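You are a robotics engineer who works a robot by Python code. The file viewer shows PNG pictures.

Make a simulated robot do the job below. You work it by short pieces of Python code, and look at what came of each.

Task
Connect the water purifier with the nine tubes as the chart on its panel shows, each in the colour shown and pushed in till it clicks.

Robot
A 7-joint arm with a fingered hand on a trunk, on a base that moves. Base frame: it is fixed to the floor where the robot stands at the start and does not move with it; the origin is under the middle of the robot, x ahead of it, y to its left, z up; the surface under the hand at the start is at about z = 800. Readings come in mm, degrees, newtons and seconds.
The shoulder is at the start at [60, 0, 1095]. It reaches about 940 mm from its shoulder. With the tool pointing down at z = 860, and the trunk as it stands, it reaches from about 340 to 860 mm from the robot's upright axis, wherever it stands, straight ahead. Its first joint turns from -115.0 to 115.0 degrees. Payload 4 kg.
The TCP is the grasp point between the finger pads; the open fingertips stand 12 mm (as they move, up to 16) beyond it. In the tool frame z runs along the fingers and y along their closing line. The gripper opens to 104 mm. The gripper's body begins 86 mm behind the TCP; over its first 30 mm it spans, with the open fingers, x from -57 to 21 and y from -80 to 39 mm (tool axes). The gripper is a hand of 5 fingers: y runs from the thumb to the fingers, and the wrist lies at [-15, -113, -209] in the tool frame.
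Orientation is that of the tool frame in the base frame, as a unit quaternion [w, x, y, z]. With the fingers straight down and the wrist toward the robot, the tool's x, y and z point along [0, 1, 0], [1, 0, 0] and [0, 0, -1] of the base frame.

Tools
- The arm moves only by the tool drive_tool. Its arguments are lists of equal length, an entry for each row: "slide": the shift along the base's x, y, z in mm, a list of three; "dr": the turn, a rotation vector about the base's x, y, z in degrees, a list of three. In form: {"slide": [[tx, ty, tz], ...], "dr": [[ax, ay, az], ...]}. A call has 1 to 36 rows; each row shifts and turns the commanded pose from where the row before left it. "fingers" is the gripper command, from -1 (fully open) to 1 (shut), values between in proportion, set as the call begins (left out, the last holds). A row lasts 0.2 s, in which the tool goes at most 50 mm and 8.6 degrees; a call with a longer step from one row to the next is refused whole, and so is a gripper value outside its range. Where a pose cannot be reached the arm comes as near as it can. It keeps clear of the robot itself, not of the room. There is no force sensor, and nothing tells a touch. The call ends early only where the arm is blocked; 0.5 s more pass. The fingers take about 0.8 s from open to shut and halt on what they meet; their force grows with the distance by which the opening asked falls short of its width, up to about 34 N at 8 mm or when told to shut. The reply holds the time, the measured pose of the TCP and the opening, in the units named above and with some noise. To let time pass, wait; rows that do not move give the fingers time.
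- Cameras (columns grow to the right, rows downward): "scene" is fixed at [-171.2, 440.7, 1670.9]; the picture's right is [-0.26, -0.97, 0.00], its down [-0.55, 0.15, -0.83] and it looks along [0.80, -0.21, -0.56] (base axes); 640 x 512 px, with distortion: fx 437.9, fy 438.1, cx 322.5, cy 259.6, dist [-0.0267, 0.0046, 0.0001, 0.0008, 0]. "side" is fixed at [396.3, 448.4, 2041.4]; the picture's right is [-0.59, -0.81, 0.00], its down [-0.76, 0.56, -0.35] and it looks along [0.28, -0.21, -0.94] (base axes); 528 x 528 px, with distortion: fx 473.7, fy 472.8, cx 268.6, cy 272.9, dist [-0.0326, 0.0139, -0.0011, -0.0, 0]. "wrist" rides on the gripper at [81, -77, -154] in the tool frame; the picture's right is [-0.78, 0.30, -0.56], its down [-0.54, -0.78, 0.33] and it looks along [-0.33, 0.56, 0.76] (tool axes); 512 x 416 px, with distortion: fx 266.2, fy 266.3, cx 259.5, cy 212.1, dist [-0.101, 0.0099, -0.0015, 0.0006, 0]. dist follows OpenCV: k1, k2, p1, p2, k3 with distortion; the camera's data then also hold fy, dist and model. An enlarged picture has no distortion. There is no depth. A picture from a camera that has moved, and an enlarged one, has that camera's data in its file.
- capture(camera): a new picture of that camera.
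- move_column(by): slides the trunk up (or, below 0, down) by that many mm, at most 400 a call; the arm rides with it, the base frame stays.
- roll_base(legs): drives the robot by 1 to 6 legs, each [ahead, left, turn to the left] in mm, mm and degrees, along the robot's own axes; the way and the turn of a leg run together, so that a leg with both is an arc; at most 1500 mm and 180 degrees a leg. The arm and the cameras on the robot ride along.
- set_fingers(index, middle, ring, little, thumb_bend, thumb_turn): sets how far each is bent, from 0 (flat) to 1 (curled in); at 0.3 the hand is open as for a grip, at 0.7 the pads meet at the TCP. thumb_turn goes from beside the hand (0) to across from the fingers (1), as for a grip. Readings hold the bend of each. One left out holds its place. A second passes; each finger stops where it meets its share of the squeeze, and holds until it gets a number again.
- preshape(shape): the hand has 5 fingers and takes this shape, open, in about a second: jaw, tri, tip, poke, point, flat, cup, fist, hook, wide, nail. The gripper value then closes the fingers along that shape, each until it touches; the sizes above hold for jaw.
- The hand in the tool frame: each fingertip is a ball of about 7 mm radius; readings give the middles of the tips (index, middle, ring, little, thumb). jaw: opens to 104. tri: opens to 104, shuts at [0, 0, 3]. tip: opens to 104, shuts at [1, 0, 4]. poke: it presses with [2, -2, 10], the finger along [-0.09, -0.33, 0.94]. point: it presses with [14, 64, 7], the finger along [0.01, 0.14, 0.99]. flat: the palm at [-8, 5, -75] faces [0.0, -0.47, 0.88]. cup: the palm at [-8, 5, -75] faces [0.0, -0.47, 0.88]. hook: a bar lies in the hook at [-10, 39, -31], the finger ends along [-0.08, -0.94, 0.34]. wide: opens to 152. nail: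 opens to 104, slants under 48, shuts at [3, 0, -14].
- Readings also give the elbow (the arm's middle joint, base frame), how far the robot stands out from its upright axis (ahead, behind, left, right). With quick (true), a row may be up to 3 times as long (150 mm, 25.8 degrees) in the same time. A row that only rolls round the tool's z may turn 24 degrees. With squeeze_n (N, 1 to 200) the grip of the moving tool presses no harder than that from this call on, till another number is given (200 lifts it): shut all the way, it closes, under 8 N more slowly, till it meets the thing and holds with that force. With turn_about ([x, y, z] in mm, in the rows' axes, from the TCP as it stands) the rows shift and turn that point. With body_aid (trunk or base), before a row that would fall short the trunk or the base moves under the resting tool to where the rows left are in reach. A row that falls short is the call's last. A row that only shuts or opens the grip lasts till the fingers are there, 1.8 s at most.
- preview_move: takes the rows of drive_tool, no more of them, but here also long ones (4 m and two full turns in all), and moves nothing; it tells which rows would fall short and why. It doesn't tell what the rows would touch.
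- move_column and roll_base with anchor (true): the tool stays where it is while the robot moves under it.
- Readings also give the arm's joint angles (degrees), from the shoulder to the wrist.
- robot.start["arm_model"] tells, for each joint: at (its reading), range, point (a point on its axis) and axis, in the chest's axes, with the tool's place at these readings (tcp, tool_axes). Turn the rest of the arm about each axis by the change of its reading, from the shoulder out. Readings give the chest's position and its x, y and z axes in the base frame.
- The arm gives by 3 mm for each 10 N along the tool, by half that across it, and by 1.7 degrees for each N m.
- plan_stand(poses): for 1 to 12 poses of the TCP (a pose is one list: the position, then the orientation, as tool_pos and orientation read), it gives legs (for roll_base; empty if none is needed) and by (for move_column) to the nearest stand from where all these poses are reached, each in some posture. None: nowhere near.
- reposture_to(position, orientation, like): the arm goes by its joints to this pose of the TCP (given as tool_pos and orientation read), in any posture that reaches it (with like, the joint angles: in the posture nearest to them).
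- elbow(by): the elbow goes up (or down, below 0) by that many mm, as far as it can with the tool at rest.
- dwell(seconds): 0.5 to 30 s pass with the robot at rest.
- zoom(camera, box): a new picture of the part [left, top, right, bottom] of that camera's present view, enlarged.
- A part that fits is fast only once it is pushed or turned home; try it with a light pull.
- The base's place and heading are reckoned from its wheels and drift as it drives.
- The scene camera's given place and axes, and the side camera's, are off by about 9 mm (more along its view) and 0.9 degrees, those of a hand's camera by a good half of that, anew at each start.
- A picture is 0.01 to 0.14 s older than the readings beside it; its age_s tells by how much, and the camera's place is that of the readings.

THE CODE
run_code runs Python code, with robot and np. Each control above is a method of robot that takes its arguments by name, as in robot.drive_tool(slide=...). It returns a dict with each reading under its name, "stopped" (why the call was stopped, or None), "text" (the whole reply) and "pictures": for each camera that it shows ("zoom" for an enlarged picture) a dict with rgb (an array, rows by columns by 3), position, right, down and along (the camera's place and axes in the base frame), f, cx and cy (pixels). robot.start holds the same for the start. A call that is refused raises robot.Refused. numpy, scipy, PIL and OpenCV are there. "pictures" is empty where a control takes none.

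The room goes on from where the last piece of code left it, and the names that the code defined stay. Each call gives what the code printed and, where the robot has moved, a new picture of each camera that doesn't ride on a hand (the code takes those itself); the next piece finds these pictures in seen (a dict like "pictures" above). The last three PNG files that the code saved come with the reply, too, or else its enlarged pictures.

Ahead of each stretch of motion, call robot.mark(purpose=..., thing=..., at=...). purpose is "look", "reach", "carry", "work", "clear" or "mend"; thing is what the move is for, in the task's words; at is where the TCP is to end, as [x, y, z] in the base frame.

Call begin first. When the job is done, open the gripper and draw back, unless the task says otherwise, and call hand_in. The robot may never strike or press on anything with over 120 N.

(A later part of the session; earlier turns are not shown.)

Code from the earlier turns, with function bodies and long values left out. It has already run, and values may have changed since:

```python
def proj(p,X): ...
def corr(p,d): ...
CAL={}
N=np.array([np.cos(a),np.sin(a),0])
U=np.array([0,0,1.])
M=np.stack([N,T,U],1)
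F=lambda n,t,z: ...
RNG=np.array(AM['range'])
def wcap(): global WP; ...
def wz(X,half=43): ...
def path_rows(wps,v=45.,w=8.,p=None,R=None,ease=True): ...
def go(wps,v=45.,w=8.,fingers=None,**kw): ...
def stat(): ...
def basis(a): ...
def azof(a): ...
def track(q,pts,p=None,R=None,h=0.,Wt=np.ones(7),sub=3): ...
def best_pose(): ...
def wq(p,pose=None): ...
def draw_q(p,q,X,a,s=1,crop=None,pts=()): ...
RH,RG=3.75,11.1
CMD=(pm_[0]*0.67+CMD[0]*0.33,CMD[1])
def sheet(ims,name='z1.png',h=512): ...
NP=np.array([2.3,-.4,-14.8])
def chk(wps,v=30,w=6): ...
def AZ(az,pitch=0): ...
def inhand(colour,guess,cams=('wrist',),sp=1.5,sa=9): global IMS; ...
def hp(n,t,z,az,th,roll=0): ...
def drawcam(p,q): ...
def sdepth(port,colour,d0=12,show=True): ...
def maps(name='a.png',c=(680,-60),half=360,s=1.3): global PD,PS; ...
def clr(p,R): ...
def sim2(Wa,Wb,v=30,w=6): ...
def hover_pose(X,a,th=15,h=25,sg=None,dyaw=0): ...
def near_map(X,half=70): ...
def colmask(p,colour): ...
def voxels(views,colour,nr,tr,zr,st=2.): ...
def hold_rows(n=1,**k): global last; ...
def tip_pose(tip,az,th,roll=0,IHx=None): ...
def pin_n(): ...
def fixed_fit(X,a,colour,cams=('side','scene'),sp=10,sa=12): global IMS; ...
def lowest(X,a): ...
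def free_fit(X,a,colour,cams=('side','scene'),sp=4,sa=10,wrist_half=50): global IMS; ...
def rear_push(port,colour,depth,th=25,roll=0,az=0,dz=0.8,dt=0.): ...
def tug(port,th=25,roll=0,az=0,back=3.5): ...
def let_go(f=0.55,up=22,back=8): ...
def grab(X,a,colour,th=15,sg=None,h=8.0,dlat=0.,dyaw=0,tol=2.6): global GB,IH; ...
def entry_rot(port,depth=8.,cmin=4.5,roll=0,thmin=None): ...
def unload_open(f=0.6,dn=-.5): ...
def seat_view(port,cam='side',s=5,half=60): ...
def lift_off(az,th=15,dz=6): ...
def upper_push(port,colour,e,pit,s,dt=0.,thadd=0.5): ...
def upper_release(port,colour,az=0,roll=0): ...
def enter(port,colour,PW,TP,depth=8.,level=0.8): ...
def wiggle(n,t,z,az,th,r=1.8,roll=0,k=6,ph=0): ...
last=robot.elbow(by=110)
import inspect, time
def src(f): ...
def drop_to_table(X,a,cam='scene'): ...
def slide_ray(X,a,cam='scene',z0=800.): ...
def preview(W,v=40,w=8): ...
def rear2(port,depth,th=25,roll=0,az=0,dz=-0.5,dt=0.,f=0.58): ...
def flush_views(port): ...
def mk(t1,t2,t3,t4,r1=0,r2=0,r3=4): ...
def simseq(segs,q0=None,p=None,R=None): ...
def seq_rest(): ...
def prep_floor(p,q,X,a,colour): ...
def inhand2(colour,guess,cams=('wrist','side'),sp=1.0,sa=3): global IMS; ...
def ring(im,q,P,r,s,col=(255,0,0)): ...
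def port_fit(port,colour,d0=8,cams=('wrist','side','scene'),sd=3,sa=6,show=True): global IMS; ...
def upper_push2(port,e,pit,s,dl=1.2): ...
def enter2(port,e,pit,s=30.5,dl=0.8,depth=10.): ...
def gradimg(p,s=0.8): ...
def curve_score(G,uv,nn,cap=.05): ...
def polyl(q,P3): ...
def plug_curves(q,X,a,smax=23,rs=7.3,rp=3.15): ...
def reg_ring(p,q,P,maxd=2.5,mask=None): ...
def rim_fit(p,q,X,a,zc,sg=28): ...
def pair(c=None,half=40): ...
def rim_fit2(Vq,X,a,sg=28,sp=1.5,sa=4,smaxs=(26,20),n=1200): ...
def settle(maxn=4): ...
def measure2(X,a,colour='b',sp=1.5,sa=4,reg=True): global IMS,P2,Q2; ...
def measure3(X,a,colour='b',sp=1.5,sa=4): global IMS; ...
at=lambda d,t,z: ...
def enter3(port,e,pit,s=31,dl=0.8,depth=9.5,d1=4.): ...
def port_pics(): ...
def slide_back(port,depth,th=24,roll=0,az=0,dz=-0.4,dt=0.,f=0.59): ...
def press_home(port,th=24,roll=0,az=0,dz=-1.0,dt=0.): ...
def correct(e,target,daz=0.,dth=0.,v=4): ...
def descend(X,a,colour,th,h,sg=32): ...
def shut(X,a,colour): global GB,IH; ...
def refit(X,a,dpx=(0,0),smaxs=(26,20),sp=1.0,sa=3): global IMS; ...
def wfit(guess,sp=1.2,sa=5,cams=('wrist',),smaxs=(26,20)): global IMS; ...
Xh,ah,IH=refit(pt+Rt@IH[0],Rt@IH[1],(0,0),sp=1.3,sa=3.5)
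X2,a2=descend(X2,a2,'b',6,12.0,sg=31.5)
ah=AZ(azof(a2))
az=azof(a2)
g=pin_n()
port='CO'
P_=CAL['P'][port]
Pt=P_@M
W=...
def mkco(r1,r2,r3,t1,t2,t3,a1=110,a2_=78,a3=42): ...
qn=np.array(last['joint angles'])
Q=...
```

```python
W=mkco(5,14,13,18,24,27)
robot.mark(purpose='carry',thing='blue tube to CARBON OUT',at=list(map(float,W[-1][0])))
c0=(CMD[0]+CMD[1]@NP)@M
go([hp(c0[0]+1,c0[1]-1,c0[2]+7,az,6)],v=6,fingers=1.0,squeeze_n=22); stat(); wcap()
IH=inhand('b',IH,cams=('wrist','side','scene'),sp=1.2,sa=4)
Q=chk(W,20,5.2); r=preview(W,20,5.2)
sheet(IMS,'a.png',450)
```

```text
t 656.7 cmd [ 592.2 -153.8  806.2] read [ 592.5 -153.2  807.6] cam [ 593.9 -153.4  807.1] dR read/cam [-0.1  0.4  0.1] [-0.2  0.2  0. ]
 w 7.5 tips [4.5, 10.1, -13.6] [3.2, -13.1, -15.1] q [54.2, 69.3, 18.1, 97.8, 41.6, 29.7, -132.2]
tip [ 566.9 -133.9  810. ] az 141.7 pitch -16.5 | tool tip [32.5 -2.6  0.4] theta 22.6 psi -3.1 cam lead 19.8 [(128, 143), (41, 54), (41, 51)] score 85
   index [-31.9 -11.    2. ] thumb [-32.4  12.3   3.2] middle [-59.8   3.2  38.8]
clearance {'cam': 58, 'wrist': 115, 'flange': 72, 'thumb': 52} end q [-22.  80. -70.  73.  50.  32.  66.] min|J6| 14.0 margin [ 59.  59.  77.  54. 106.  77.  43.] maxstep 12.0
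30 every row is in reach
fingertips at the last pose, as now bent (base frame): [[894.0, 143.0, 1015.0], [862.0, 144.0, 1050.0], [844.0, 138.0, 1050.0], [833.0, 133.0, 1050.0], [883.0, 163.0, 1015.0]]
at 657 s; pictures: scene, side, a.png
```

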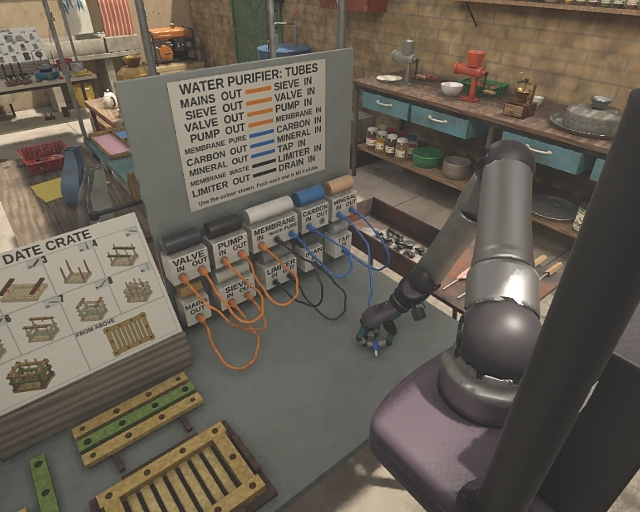

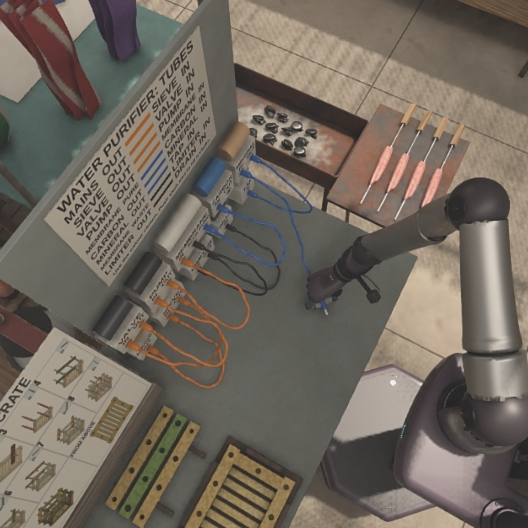

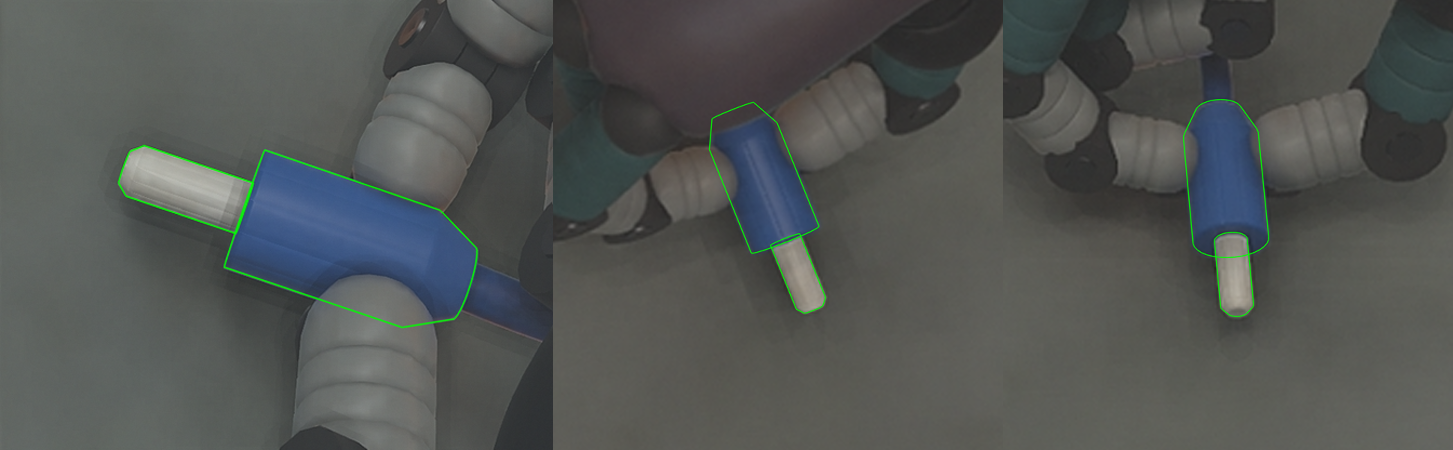

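```python
stat()
print(port,P_@M if P_ is not None else None,Pt)
print(IH)
import inspect
print(len(W))
```

```text
t 656.7 cmd [ 592.2 -153.8  806.2] read [ 592.5 -153.2  807.6] cam [ 593.9 -153.4  807.1] dR read/cam [-0.1  0.4  0.1] [-0.2  0.2  0. ]
 w 7.5 tips [4.5, 10.1, -13.6] [3.2, -13.1, -15.1] q [54.2, 69.3, 18.1, 97.8, 41.6, 29.7, -132.2]
CO [ 918.7 -239.4 1015.4] [ 918.7 -239.4 1015.4]
(array([32.5, -2.6,  0.4]), array([ 0.9, -0.1,  0.4]))
6
at 657 s; pictures: none, as the robot has not moved
```

```python
robot.mark(purpose='carry',thing='blue tube plug to CARBON OUT',at=[float(v) for v in W[-1][0]])
go(W,v=20,w=5.2,fingers=1.0,squeeze_n=22); stat(); time.sleep(1); wcap()
IH0=IH
IH=inhand2('b',IH,cams=('wrist','side'),sp=2,sa=9)
print(IH0,IH)
```

```text
t 663.8 cmd [ 871.7 -240.6  999.5] read [ 870.2 -239.3 1001.3] cam [ 873.2 -239.3 1001.2] dR read/cam [ 0.1 -0.1  0.3] [ 0.1 -0.1  0. ]
 w 7.4 tips [4.5, 10.1, -13.6] [4.4, -13.3, -14.9] q [-22.1, 78.6, -68.5, 73.6, 49.1, 31.2, 65.5]
tip [ 902.6 -238.9 1017.2] az -2.0 pitch 6.8 | tool tip [34.9  0.  -3.1] theta 16.4 psi 2.5 [(91, 142), (28, 57)] score 26
   index [-31.7 -11.4   1.6] thumb [-33.2  11.9   2.6]
(array([32.5, -2.6,  0.4]), array([ 0.9, -0.1,  0.4])) (array([34.9,  0. , -3.1]), array([1. , 0. , 0.3]))
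at 664 s; pictures: scene, side, 1967_zoom.png, 1968_zoom.png
```

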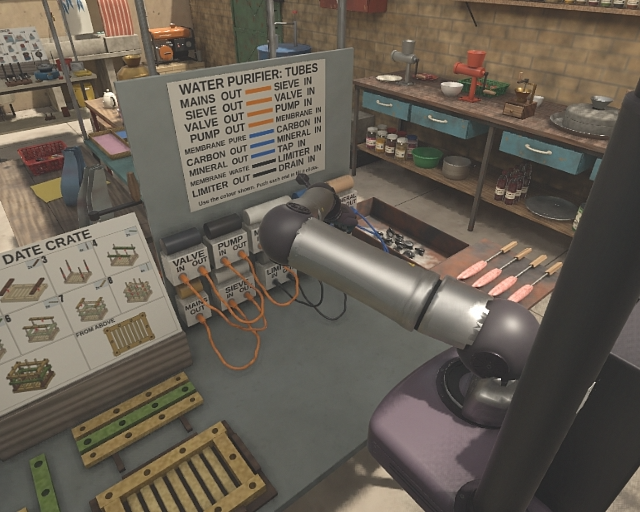

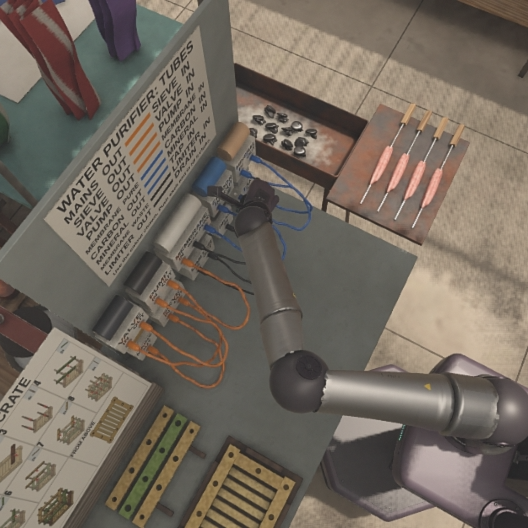

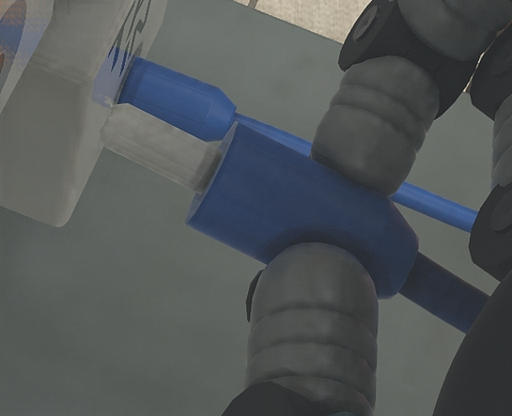

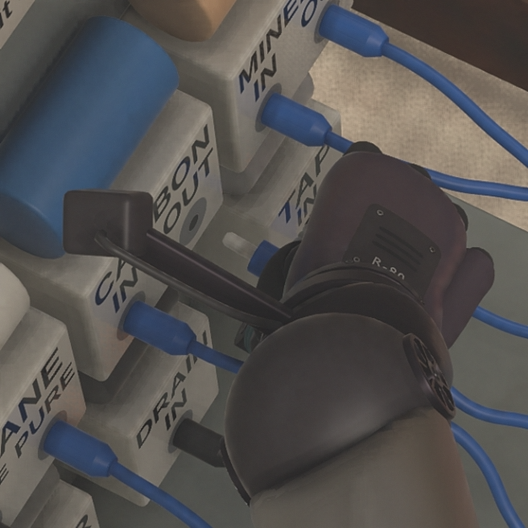

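```python
print(type(IMS),len(IMS))
sheet(IMS,'a.png',520)
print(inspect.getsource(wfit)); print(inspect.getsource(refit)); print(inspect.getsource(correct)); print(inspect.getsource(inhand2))
```

```text
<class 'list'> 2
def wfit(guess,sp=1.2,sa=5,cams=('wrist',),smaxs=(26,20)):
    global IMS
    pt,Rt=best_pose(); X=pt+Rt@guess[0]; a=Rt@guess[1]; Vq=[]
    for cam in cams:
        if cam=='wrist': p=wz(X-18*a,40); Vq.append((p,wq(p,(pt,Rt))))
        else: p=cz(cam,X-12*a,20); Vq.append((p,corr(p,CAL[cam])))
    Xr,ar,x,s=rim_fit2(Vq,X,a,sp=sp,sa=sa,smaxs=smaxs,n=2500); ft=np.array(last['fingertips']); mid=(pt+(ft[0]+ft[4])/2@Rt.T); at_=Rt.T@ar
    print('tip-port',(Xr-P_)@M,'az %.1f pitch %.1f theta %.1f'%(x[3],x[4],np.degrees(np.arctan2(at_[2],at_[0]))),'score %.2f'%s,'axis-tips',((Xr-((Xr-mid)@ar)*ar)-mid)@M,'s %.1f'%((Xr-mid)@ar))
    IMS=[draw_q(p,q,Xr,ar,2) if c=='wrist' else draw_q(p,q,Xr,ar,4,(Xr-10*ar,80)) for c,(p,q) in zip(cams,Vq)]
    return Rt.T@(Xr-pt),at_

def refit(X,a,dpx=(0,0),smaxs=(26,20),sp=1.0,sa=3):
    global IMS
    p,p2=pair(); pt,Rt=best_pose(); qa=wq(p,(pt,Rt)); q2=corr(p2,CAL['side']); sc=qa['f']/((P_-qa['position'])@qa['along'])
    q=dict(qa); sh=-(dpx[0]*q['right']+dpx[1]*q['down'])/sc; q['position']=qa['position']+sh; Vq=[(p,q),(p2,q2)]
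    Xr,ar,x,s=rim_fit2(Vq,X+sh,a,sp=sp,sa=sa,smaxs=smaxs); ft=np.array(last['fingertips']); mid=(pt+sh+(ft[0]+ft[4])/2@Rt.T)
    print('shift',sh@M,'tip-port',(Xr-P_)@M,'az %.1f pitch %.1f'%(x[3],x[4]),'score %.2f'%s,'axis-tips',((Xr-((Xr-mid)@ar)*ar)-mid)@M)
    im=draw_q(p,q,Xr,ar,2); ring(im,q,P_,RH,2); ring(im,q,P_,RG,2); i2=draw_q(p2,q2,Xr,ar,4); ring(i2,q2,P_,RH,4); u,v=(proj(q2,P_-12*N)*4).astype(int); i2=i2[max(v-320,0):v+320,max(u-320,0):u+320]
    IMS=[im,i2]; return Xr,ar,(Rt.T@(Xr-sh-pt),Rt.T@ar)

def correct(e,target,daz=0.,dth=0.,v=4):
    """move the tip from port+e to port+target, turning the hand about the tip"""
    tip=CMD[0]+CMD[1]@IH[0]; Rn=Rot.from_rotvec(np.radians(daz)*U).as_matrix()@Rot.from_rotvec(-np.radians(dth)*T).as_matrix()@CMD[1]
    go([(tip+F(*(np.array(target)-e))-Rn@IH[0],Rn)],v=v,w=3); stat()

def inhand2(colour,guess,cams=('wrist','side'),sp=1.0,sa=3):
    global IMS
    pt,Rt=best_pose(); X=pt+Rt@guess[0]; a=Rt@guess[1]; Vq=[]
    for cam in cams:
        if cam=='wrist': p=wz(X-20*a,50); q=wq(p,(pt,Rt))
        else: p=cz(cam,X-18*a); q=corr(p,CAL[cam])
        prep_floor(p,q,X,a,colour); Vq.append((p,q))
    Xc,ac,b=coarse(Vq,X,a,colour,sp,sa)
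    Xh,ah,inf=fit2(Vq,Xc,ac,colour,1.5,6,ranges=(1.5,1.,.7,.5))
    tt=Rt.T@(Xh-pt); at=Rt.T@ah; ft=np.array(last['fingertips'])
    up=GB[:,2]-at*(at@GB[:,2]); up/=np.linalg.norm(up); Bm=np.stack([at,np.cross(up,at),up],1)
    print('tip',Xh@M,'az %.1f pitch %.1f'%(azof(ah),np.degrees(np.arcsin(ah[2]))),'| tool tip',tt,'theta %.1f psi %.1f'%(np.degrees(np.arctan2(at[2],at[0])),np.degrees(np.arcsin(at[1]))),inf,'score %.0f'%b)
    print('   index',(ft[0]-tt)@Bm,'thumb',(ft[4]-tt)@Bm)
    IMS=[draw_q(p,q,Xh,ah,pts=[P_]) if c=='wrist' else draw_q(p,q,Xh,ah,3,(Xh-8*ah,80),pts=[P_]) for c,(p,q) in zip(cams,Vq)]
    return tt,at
at 664 s; pictures: a.png
```

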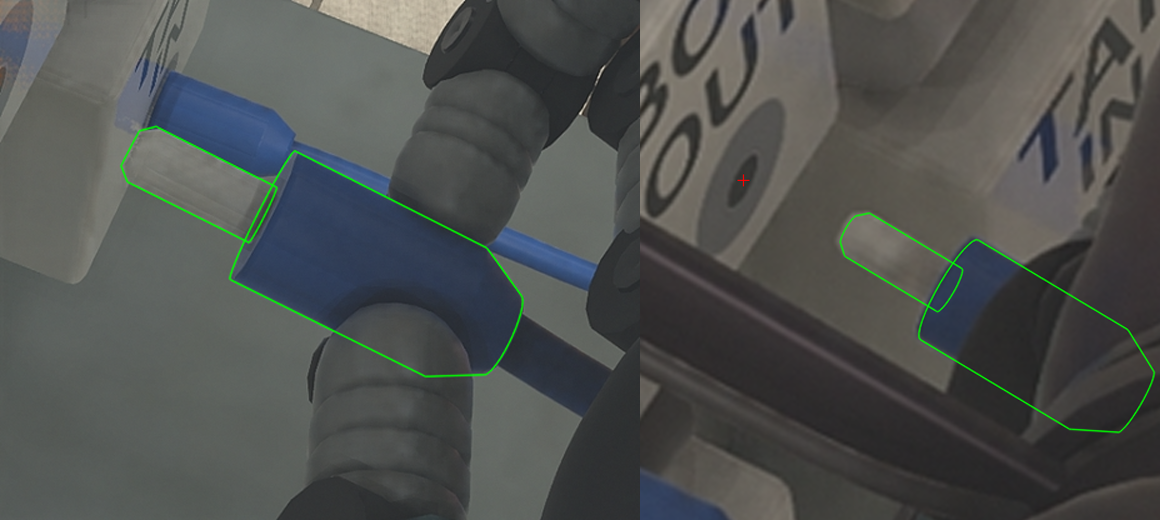

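```python
for tm in (None,20,22):
    eaz,eth,pit=entry_rot(port,depth=10,cmin=5.5,roll=-3,thmin=tm)
print(pin_n())
```

```text
entry az 2.4 tilt 17.9 plug pitch 1.6 {'cam': 29, 'wrist': 89, 'flange': 40, 'thumb': 23}
entry az 2.3 tilt 20.0 plug pitch 3.8 {'cam': 36, 'wrist': 92, 'flange': 44, 'thumb': 25}
entry az 2.2 tilt 22.0 plug pitch 5.8 {'cam': 42, 'wrist': 94, 'flange': 47, 'thumb': 27}
[ 868.  -238.2 1015.7]
at 664 s; pictures: none, as the robot has not moved
```

```python
w=tip_pose(P_+N*10,2.4,19,-3); print((w[0]+w[1]@np.array([81,-77,-154.]))@M)
w=hp(Pt[0]-27.2,Pt[1],Pt[2]-1.1,-1,24,2); print((w[0]+w[1]@np.array([81,-77,-154.]))@M, clr(*w))
```

```text
[ 919.6 -154.6 1168.8]
[ 908.  -168.7 1176. ] {'cam': np.float64(46.43091617060588), 'wrist': np.float64(99.82304614908074), 'flange': np.float64(49.49130804322863), 'thumb': np.float64(28.350274921002665)}
at 664 s; pictures: none, as the robot has not moved
```

```python
eaz,eth,pit=entry_rot(port,depth=10,cmin=5.5,roll=-3,thmin=20); sl=np.tan(np.radians(pit))
go([tip_pose(P_+F(-6.5,0.2,-6*sl-.5),eaz,eth,-3)],v=6,w=3.5); stat(); time.sleep(1); wcap()
pt,Rt=best_pose()
Xh,ah,IHn=refit(pt+Rt@IH[0],Rt@IH[1],(0,0),sp=1.3,sa=3.5)
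sheet(IMS,'a.png',640)
```

```text
entry az 2.3 tilt 20.0 plug pitch 3.8 {'cam': 36, 'wrist': 92, 'flange': 44, 'thumb': 25}
t 665.0 cmd [ 880.5 -241.2  999.6] read [ 880.6 -242.2 1002. ] cam [ 881.2 -239.7 1000.9] dR read/cam [ 0.1 -0.4  0.1] [ 0.  -0.5 -0.3]
 w 7.4 tips [4.5, 10.1, -13.6] [4.4, -13.3, -14.9] q [-20.1, 78.8, -68.4, 69.8, 47.6, 33.9, 64.1]
shift [0. 0. 0.] tip-port [-6.6 -0.2  1.9] az -0.1 pitch 6.3 score 1.42 axis-tips [ 0.2 -0.8 -1.9]
at 665 s; pictures: scene, side, a.png
```

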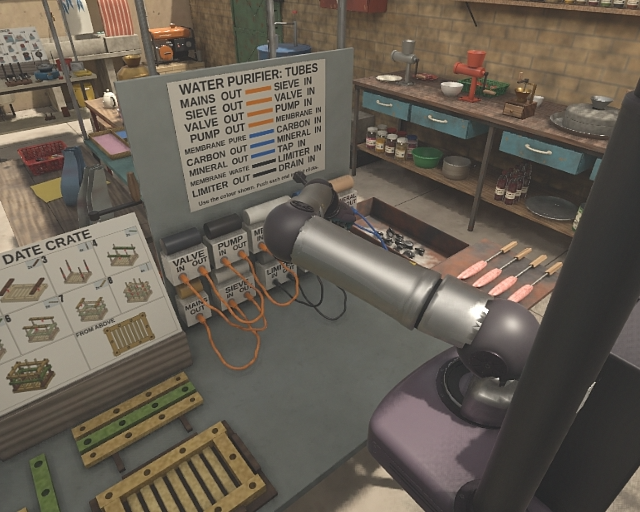

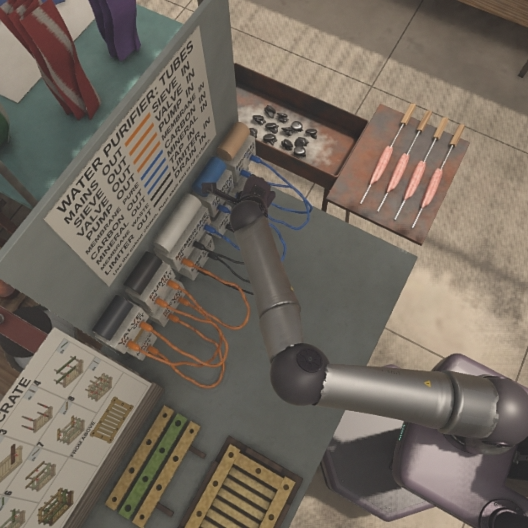

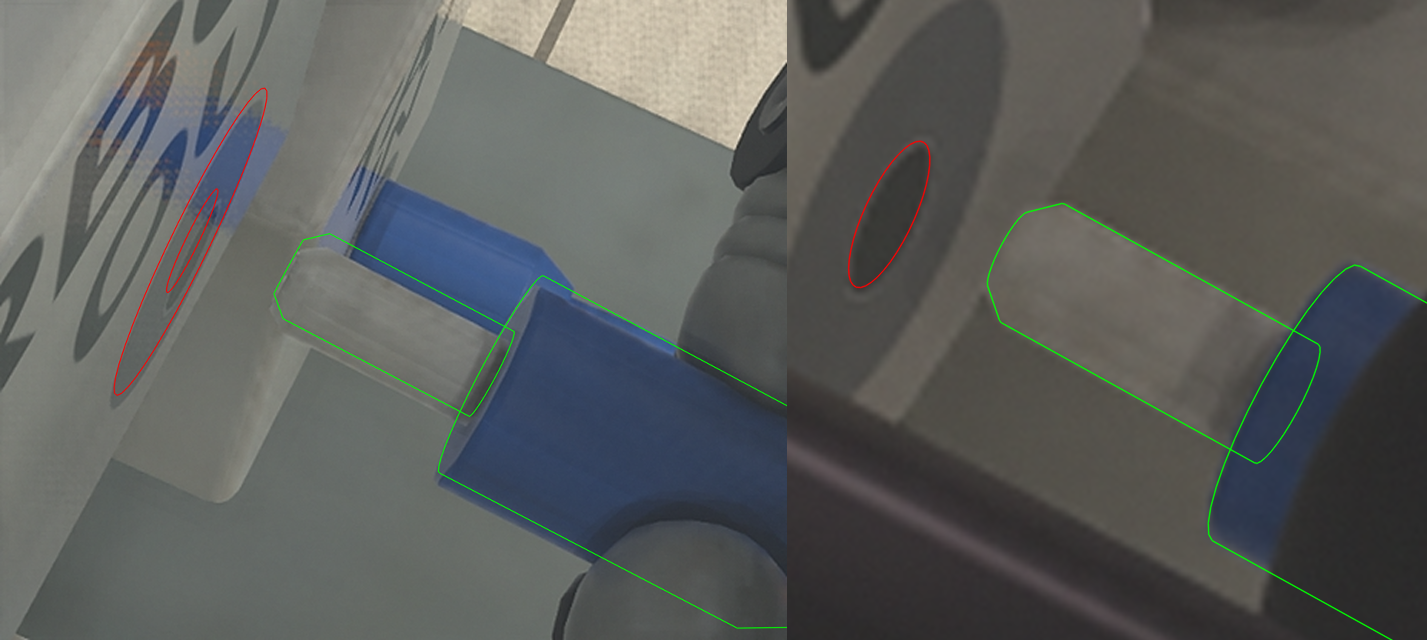

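```python
Xh2,ah2,IHn2=refit(pt+Rt@IH[0],Rt@IH[1],(-1.5,7),sp=1.3,sa=3.5)
sheet(IMS,'a.png',640)
```

```text
shift [ 0.2 -0.6  0.4] tip-port [-6.4 -0.3  1.4] az 0.5 pitch 6.7 score 1.76 axis-tips [ 0.4 -0.8 -3.1]
at 665 s; pictures: a.png
```

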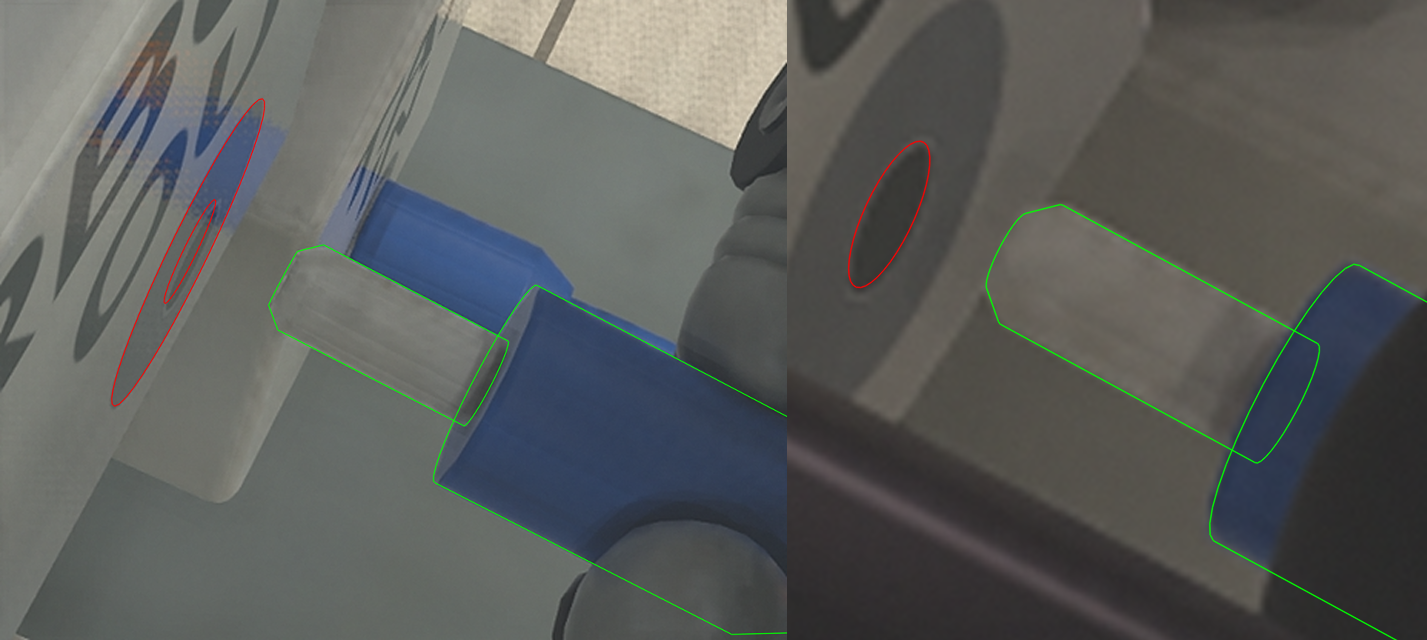

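```python
IH=IHn2
correct(np.array([-6.4,-0.3,1.2]),(-4.3,0,-0.2),dth=-2.5,v=3.5); time.sleep(1); wcap()
pt,Rt=best_pose()
Xh,ah,IHn=refit(pt+Rt@IH[0],Rt@IH[1],(0,0),sp=1.3,sa=3.5)
sheet(IMS,'a.png',640)
```

```text
t 666.2 cmd [ 882.  -240.9  999.6] read [ 881.9 -241.4 1000. ] cam [ 882.4 -241.3 1001.7] dR read/cam [ 0.1 -0.5 -0. ] [ 0.1 -0.4 -0.3]
 w 7.5 tips [4.5, 10.1, -13.6] [4.4, -13.3, -14.9] q [-19.2, 79.5, -69.2, 67.0, 46.0, 37.5, 64.8]
shift [0. 0. 0.] tip-port [-4.9  0.8  0.8] az -0.5 pitch 3.2 score 1.36 axis-tips [ 0.1  0.5 -0.8]
at 667 s; pictures: scene, side, a.png
```

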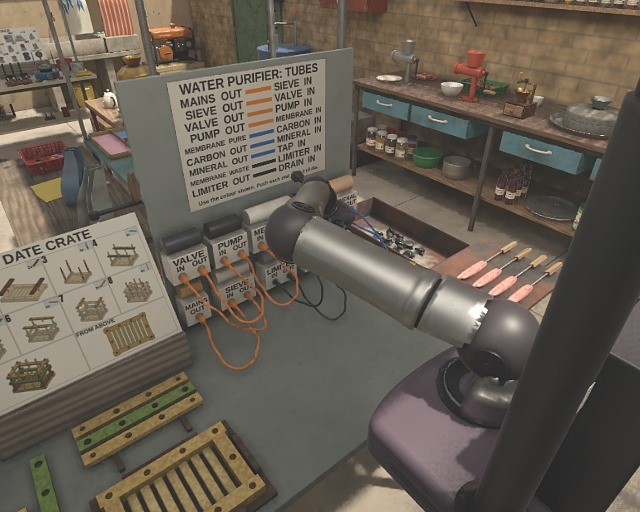

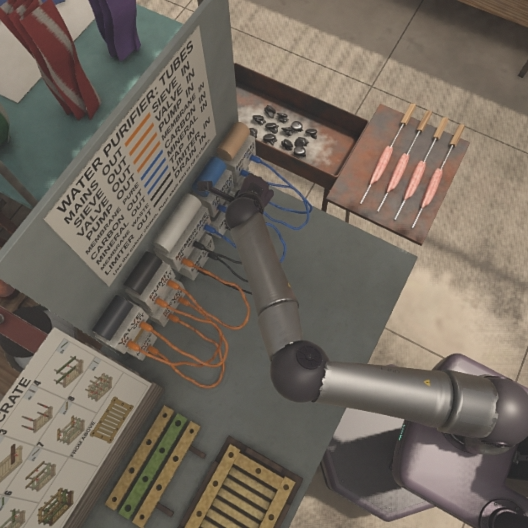

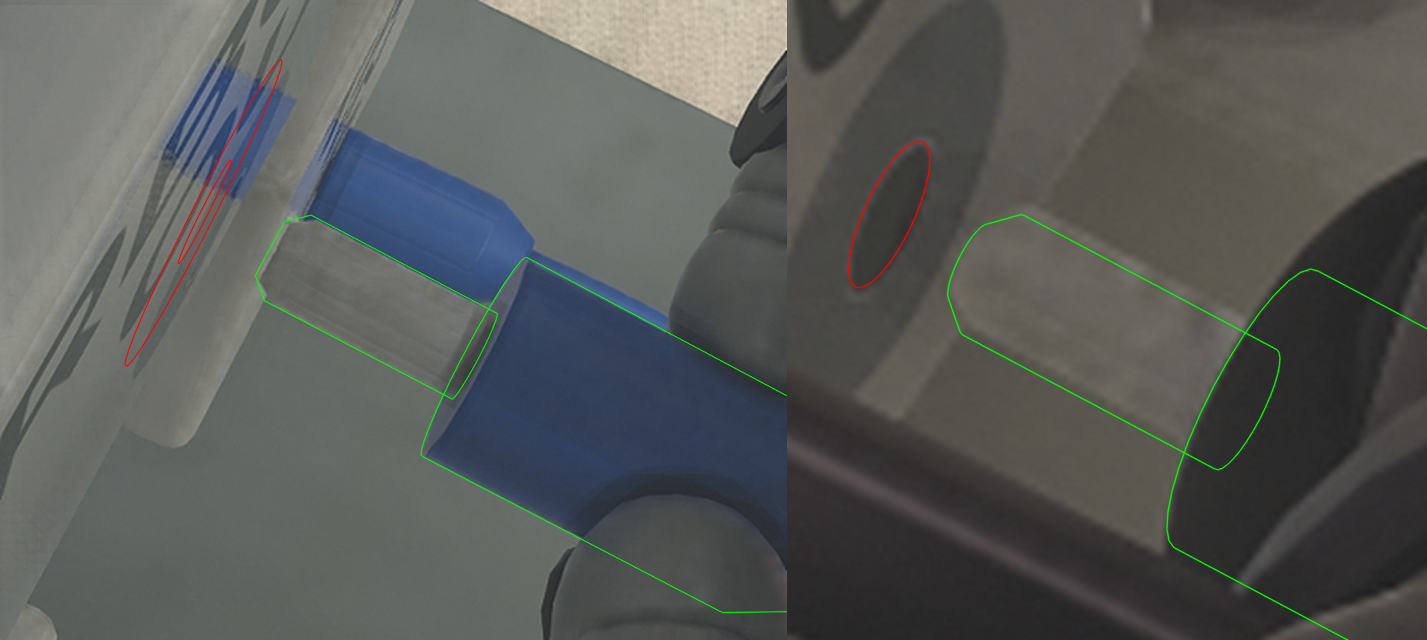

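```python
p,p2=pair(); pt,Rt=best_pose(); qa=wq(p,(pt,Rt)); q2=corr(p2,CAL['side'])
X=pt+Rt@IH[0]; a=Rt@IH[1]
print('pred tip-port',(X-P_)@M,azof(a),np.degrees(np.arcsin(a[2])))
im=draw_q(p,qa,X,a,2); ring(im,qa,P_,RH,2); ring(im,qa,P_,RG,2)
i2=draw_q(p2,q2,X,a,4); ring(i2,q2,P_,RH,4); u,v=(proj(q2,P_-12*N)*4).astype(int); i2=i2[max(v-320,0):v+320,max(u-320,0):u+320]
import cv2
raw=cv2.resize(np.asarray(p['rgb']),None,fx=2,fy=2,interpolation=cv2.INTER_CUBIC)
raw=np.clip((raw.astype(float)-50)*2.2,0,255).astype(np.uint8)
sheet([im,i2],'a.png',700); sheet([raw],'b.png',832)
```

```text
pred tip-port [-4.6  0.  -0.8] 0.49312678428222756 4.2076608881684106
at 667 s; pictures: a.png, b.png
```

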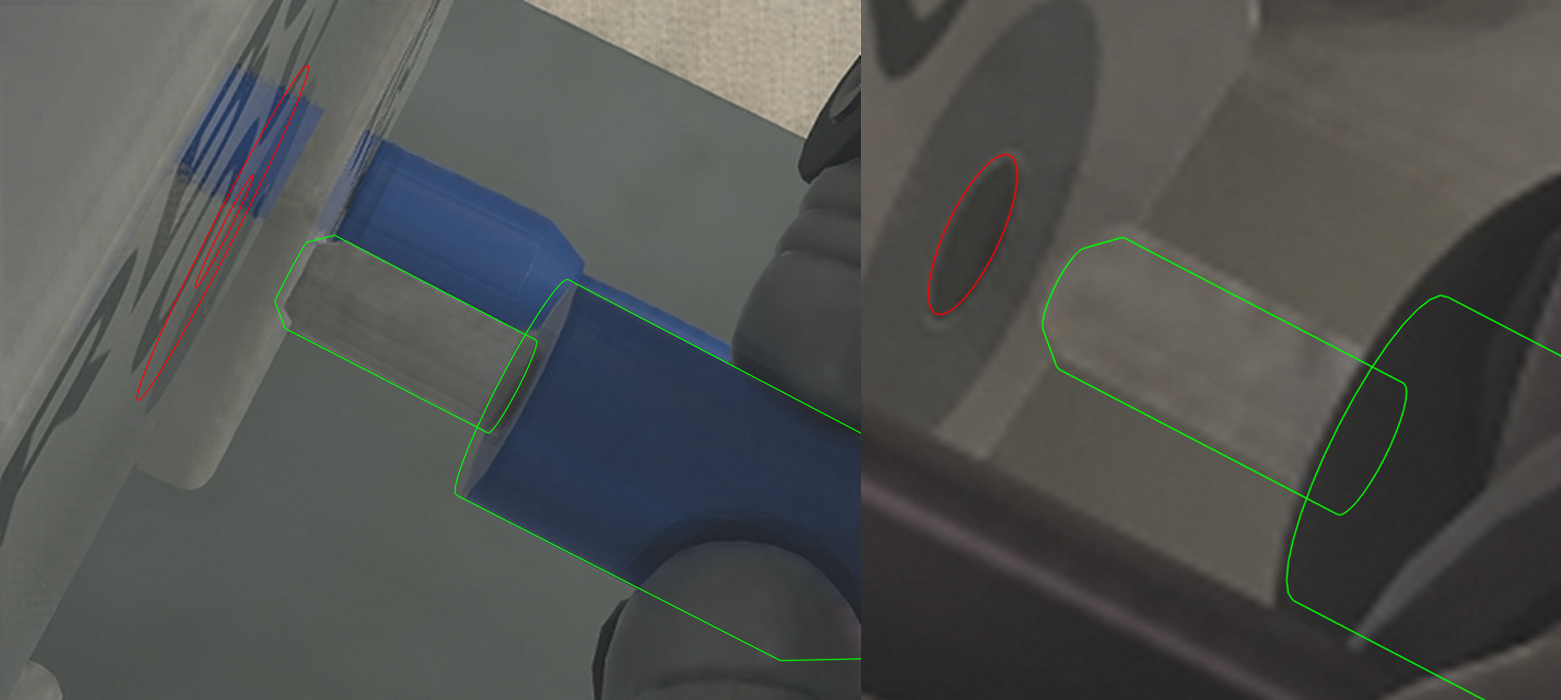

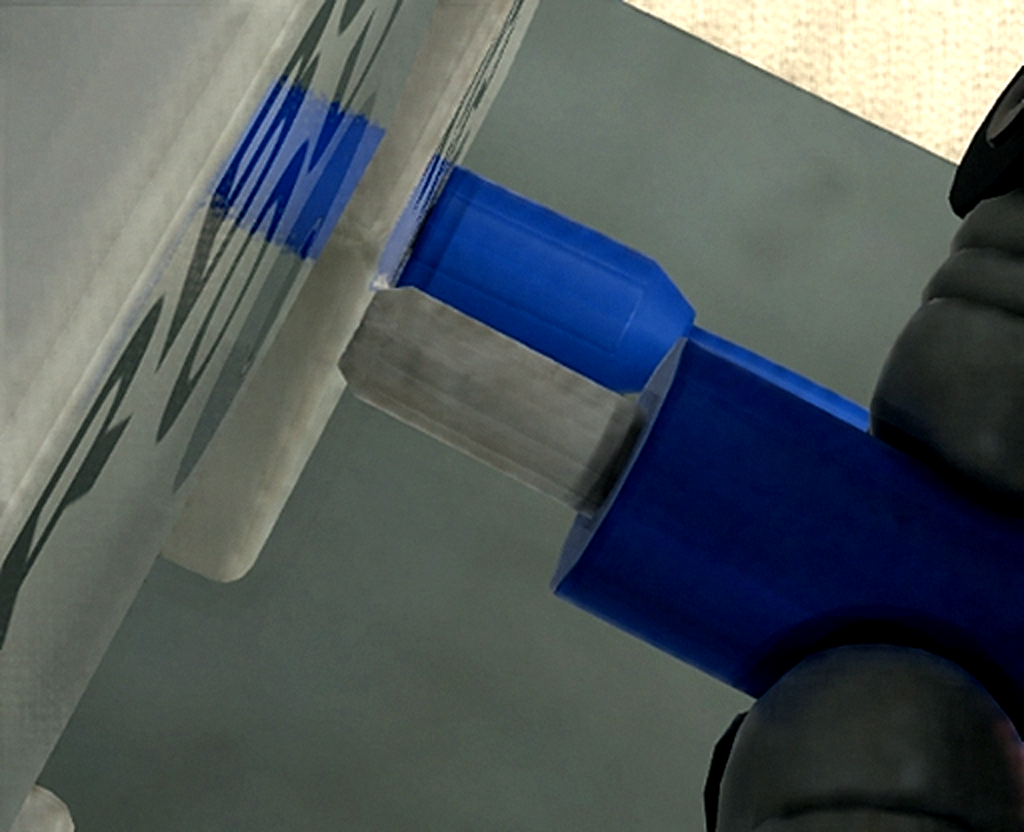

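```python
robot.mark(purpose='work',thing='blue tube plug into CARBON OUT',at=[float(v) for v in CMD[0]+N*15])
ok=enter3(port,np.array([-4.5,-0.45,-0.4]),4.0,dl=0.6,depth=10.8); print(ok)
sheet(port_pics(),'a.png',600)
```

```text
stage 1 pinch [ 888.9 -240.  1016.9] extra lag [-0.7  0.3 -0.6]
t 668.0 cmd [ 890.5 -240.3 1000.4] read [ 890.5 -240.9 1002.5] cam [ 892.  -241.3 1001.8] dR read/cam [ 0.1 -0.4 -0.1] [ 0.1 -0.3 -0.3]
 w 7.6 tips [3.6, 9.7, -13.9] [4.4, -13.3, -14.9] q [-18.4, 80.1, -69.6, 64.5, 45.5, 38.9, 66.0]
cam clr 27.2
stage 2 pinch [ 893.4 -240.7 1017.4] extra lag [1.6 1.4 0.5]
t 669.0 cmd [ 897.3 -239.9 1001.9] read [ 895.1 -242.5 1003.1] cam [ 896.5 -241.  1002.1] dR read/cam [ 0.2 -0.3 -0.4] [ 0.1 -0.3 -0.4]
 w 7.5 tips [3.6, 9.7, -13.9] [2.8, -12.3, -15.6] q [-17.8, 80.6, -70.0, 62.7, 45.1, 39.9, 67.0]
True
at 669 s; pictures: scene, side, a.png
```

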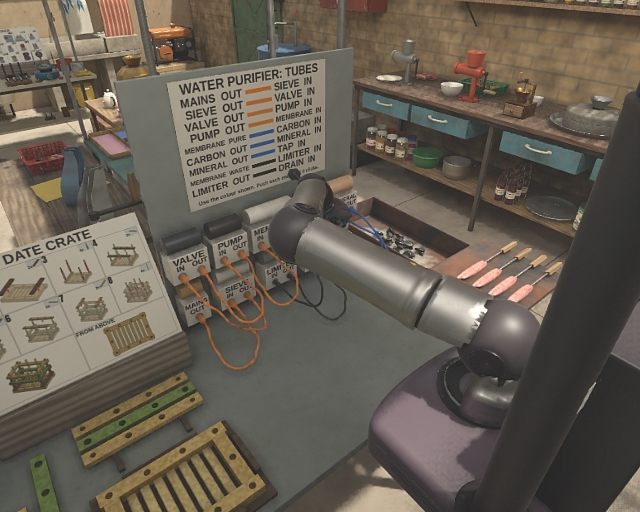

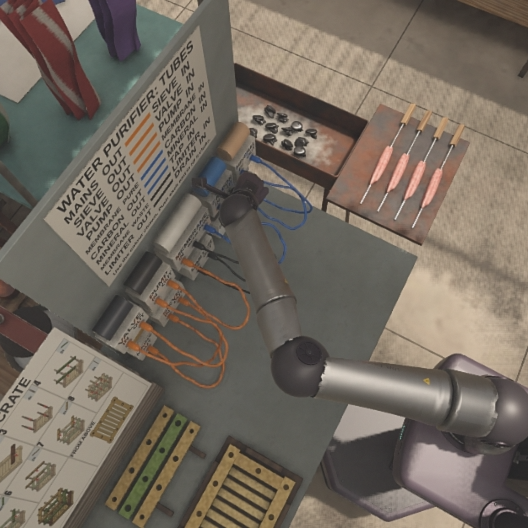

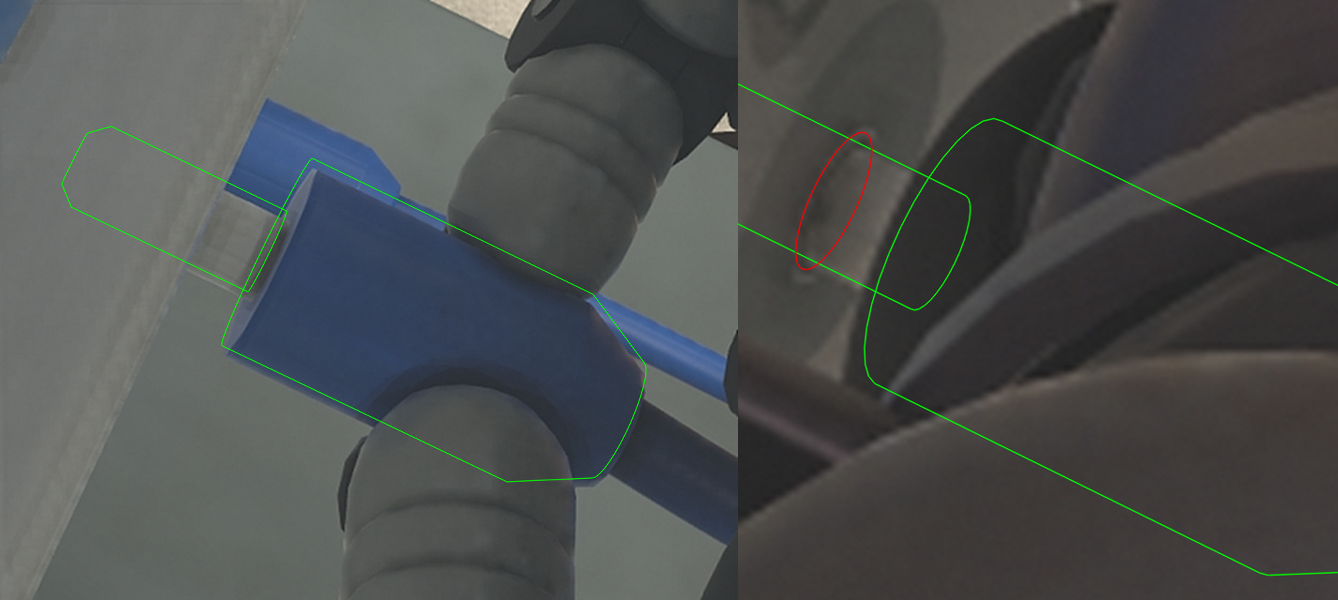

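```python
slide_back(port,8.3,roll=1.5,az=-1,dt=0,f=0.62)
sheet(port_pics(),'a.png',600)
```

```text
t 671.5 cmd [ 883.7 -239.5 1000.5] read [ 883.2 -240.6 1002.2] cam [ 883.7 -240.2 1000.6] dR read/cam [ 0.1 -0.2  0. ] [ 0.2 -0.2 -0. ]
 w 20.5 tips [2.8, 16.5, -13.7] [3.1, -18.2, -15.0] q [-19.1, 77.6, -67.1, 70.2, 51.5, 34.0, 65.0]
[ 879.5 -240.4 1015.8]
at 672 s; pictures: scene, side, a.png
```

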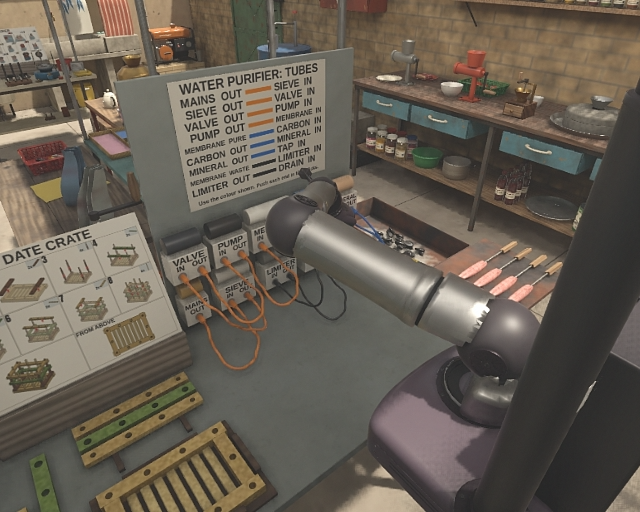

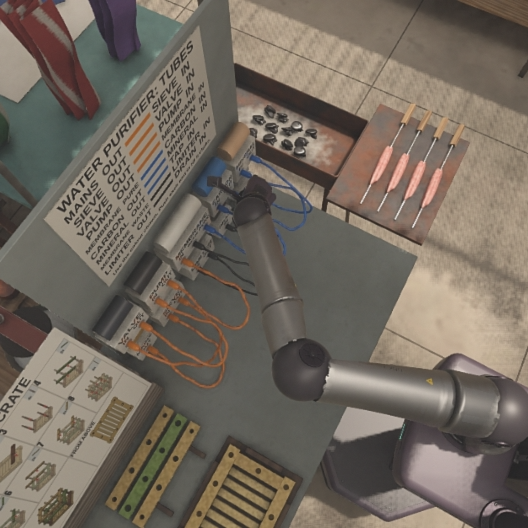

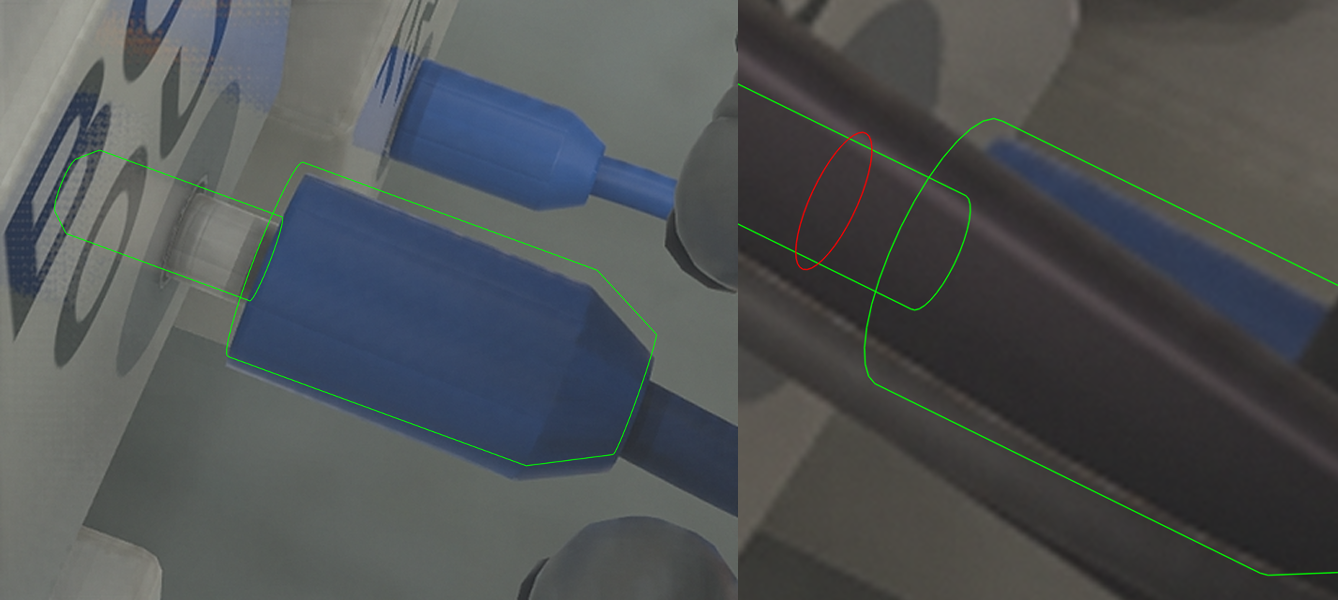

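```python
ims=press_home(port,roll=1.5,az=-1,dz=-1.1,dt=0.2)
sheet(ims,'a.png',600)
```

```text
t 673.3 cmd [ 883.7 -239.5 1000.5] read [ 882.7 -240.8 1001.8] cam [ 883.4 -240.  1001.6] dR read/cam [ 0.3 -0.   0.1] [ 0.3  0.  -0. ]
 w 0.0 tips [3.8, 5.0, -13.4] [1.3, -10.4, -15.8] q [-19.0, 77.6, -67.0, 70.1, 51.5, 34.2, 65.0]
t 674.4 cmd [ 895.5 -239.3  999.8] read [ 889.1 -241.5  999.7] cam [ 890.3 -240.9 1000.4] dR read/cam [ 0.3  0.1 -0. ] [ 0.3  0.1 -0.3]
 w 0.0 tips [3.8, 5.0, -13.4] [1.3, -10.4, -15.8] q [-18.0, 78.7, -67.5, 67.5, 50.8, 35.6, 66.6]
pinch [ 885.8 -241.2 1014.5]
at 674 s; pictures: scene, side, a.png
```

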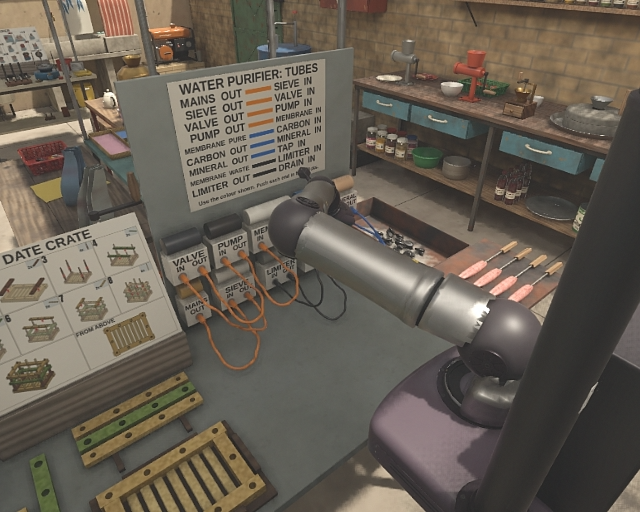

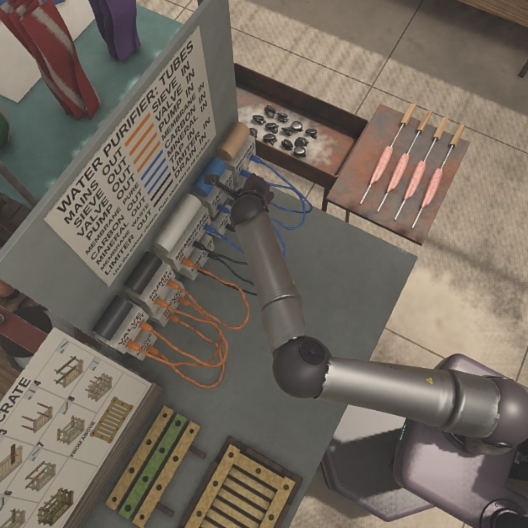

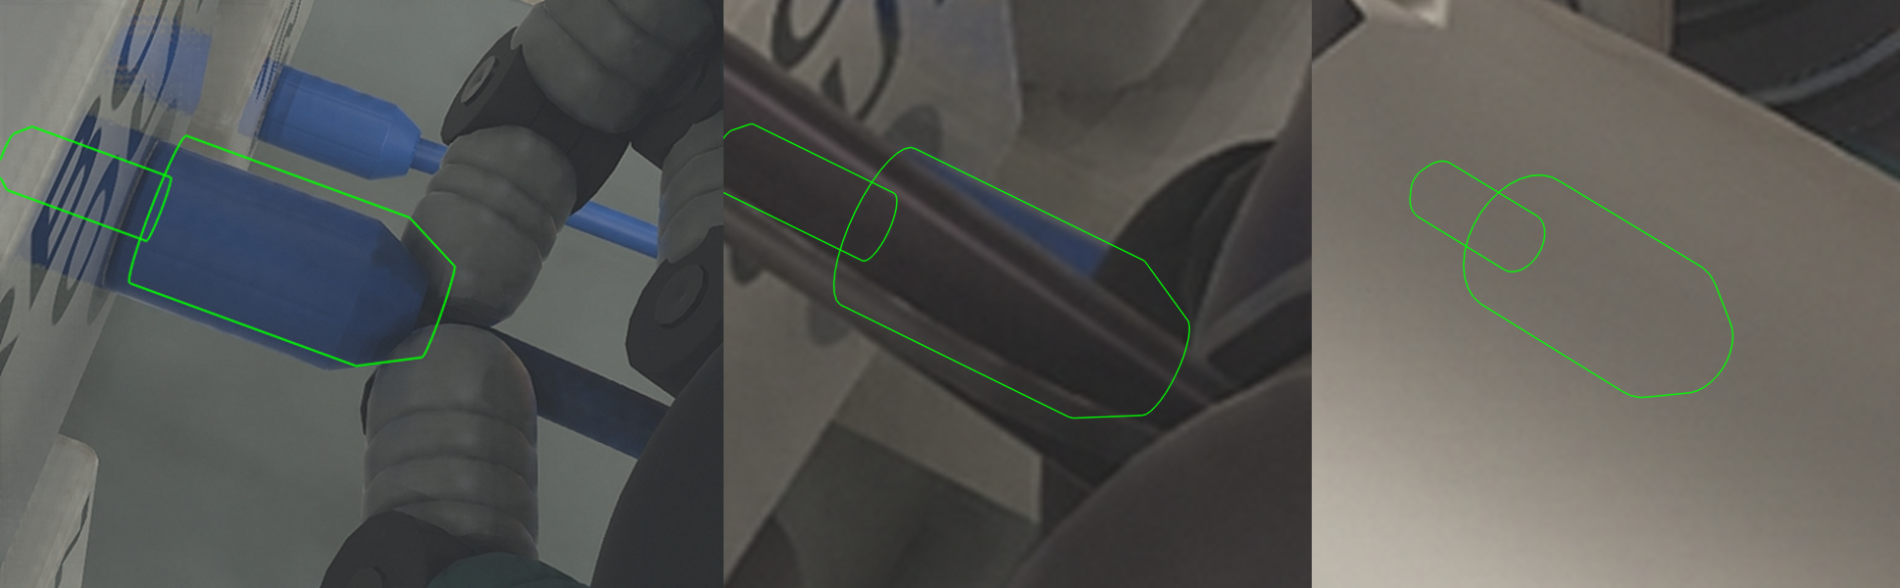

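```python
tug(port)
time.sleep(0.5); wcap()
p=wz(P_-6*N,22)
raw=np.clip((np.asarray(p['rgb']).astype(float)-35)*2.0,0,255).astype(np.uint8)
ims=flush_views(port)
sheet([raw,ims[0]],'a.png',600); print(pin_n())
```

```text
t 675.9 cmd [ 885.2 -239.3  999.8] read [ 887.2 -240.6 1001.2] cam [ 888.7 -239.6 1001. ] dR read/cam [ 0.2 -0.2  0.1] [ 0.2 -0.2  0.1]
 w 0.0 tips [3.8, 5.0, -13.4] [1.3, -10.4, -15.8] q [-18.8, 77.7, -67.0, 69.5, 51.1, 34.3, 65.5]
pulled [-1.8  1.1  1. ]
[ 884.  -240.1 1015.5]
at 676 s; pictures: scene, side, a.png
```

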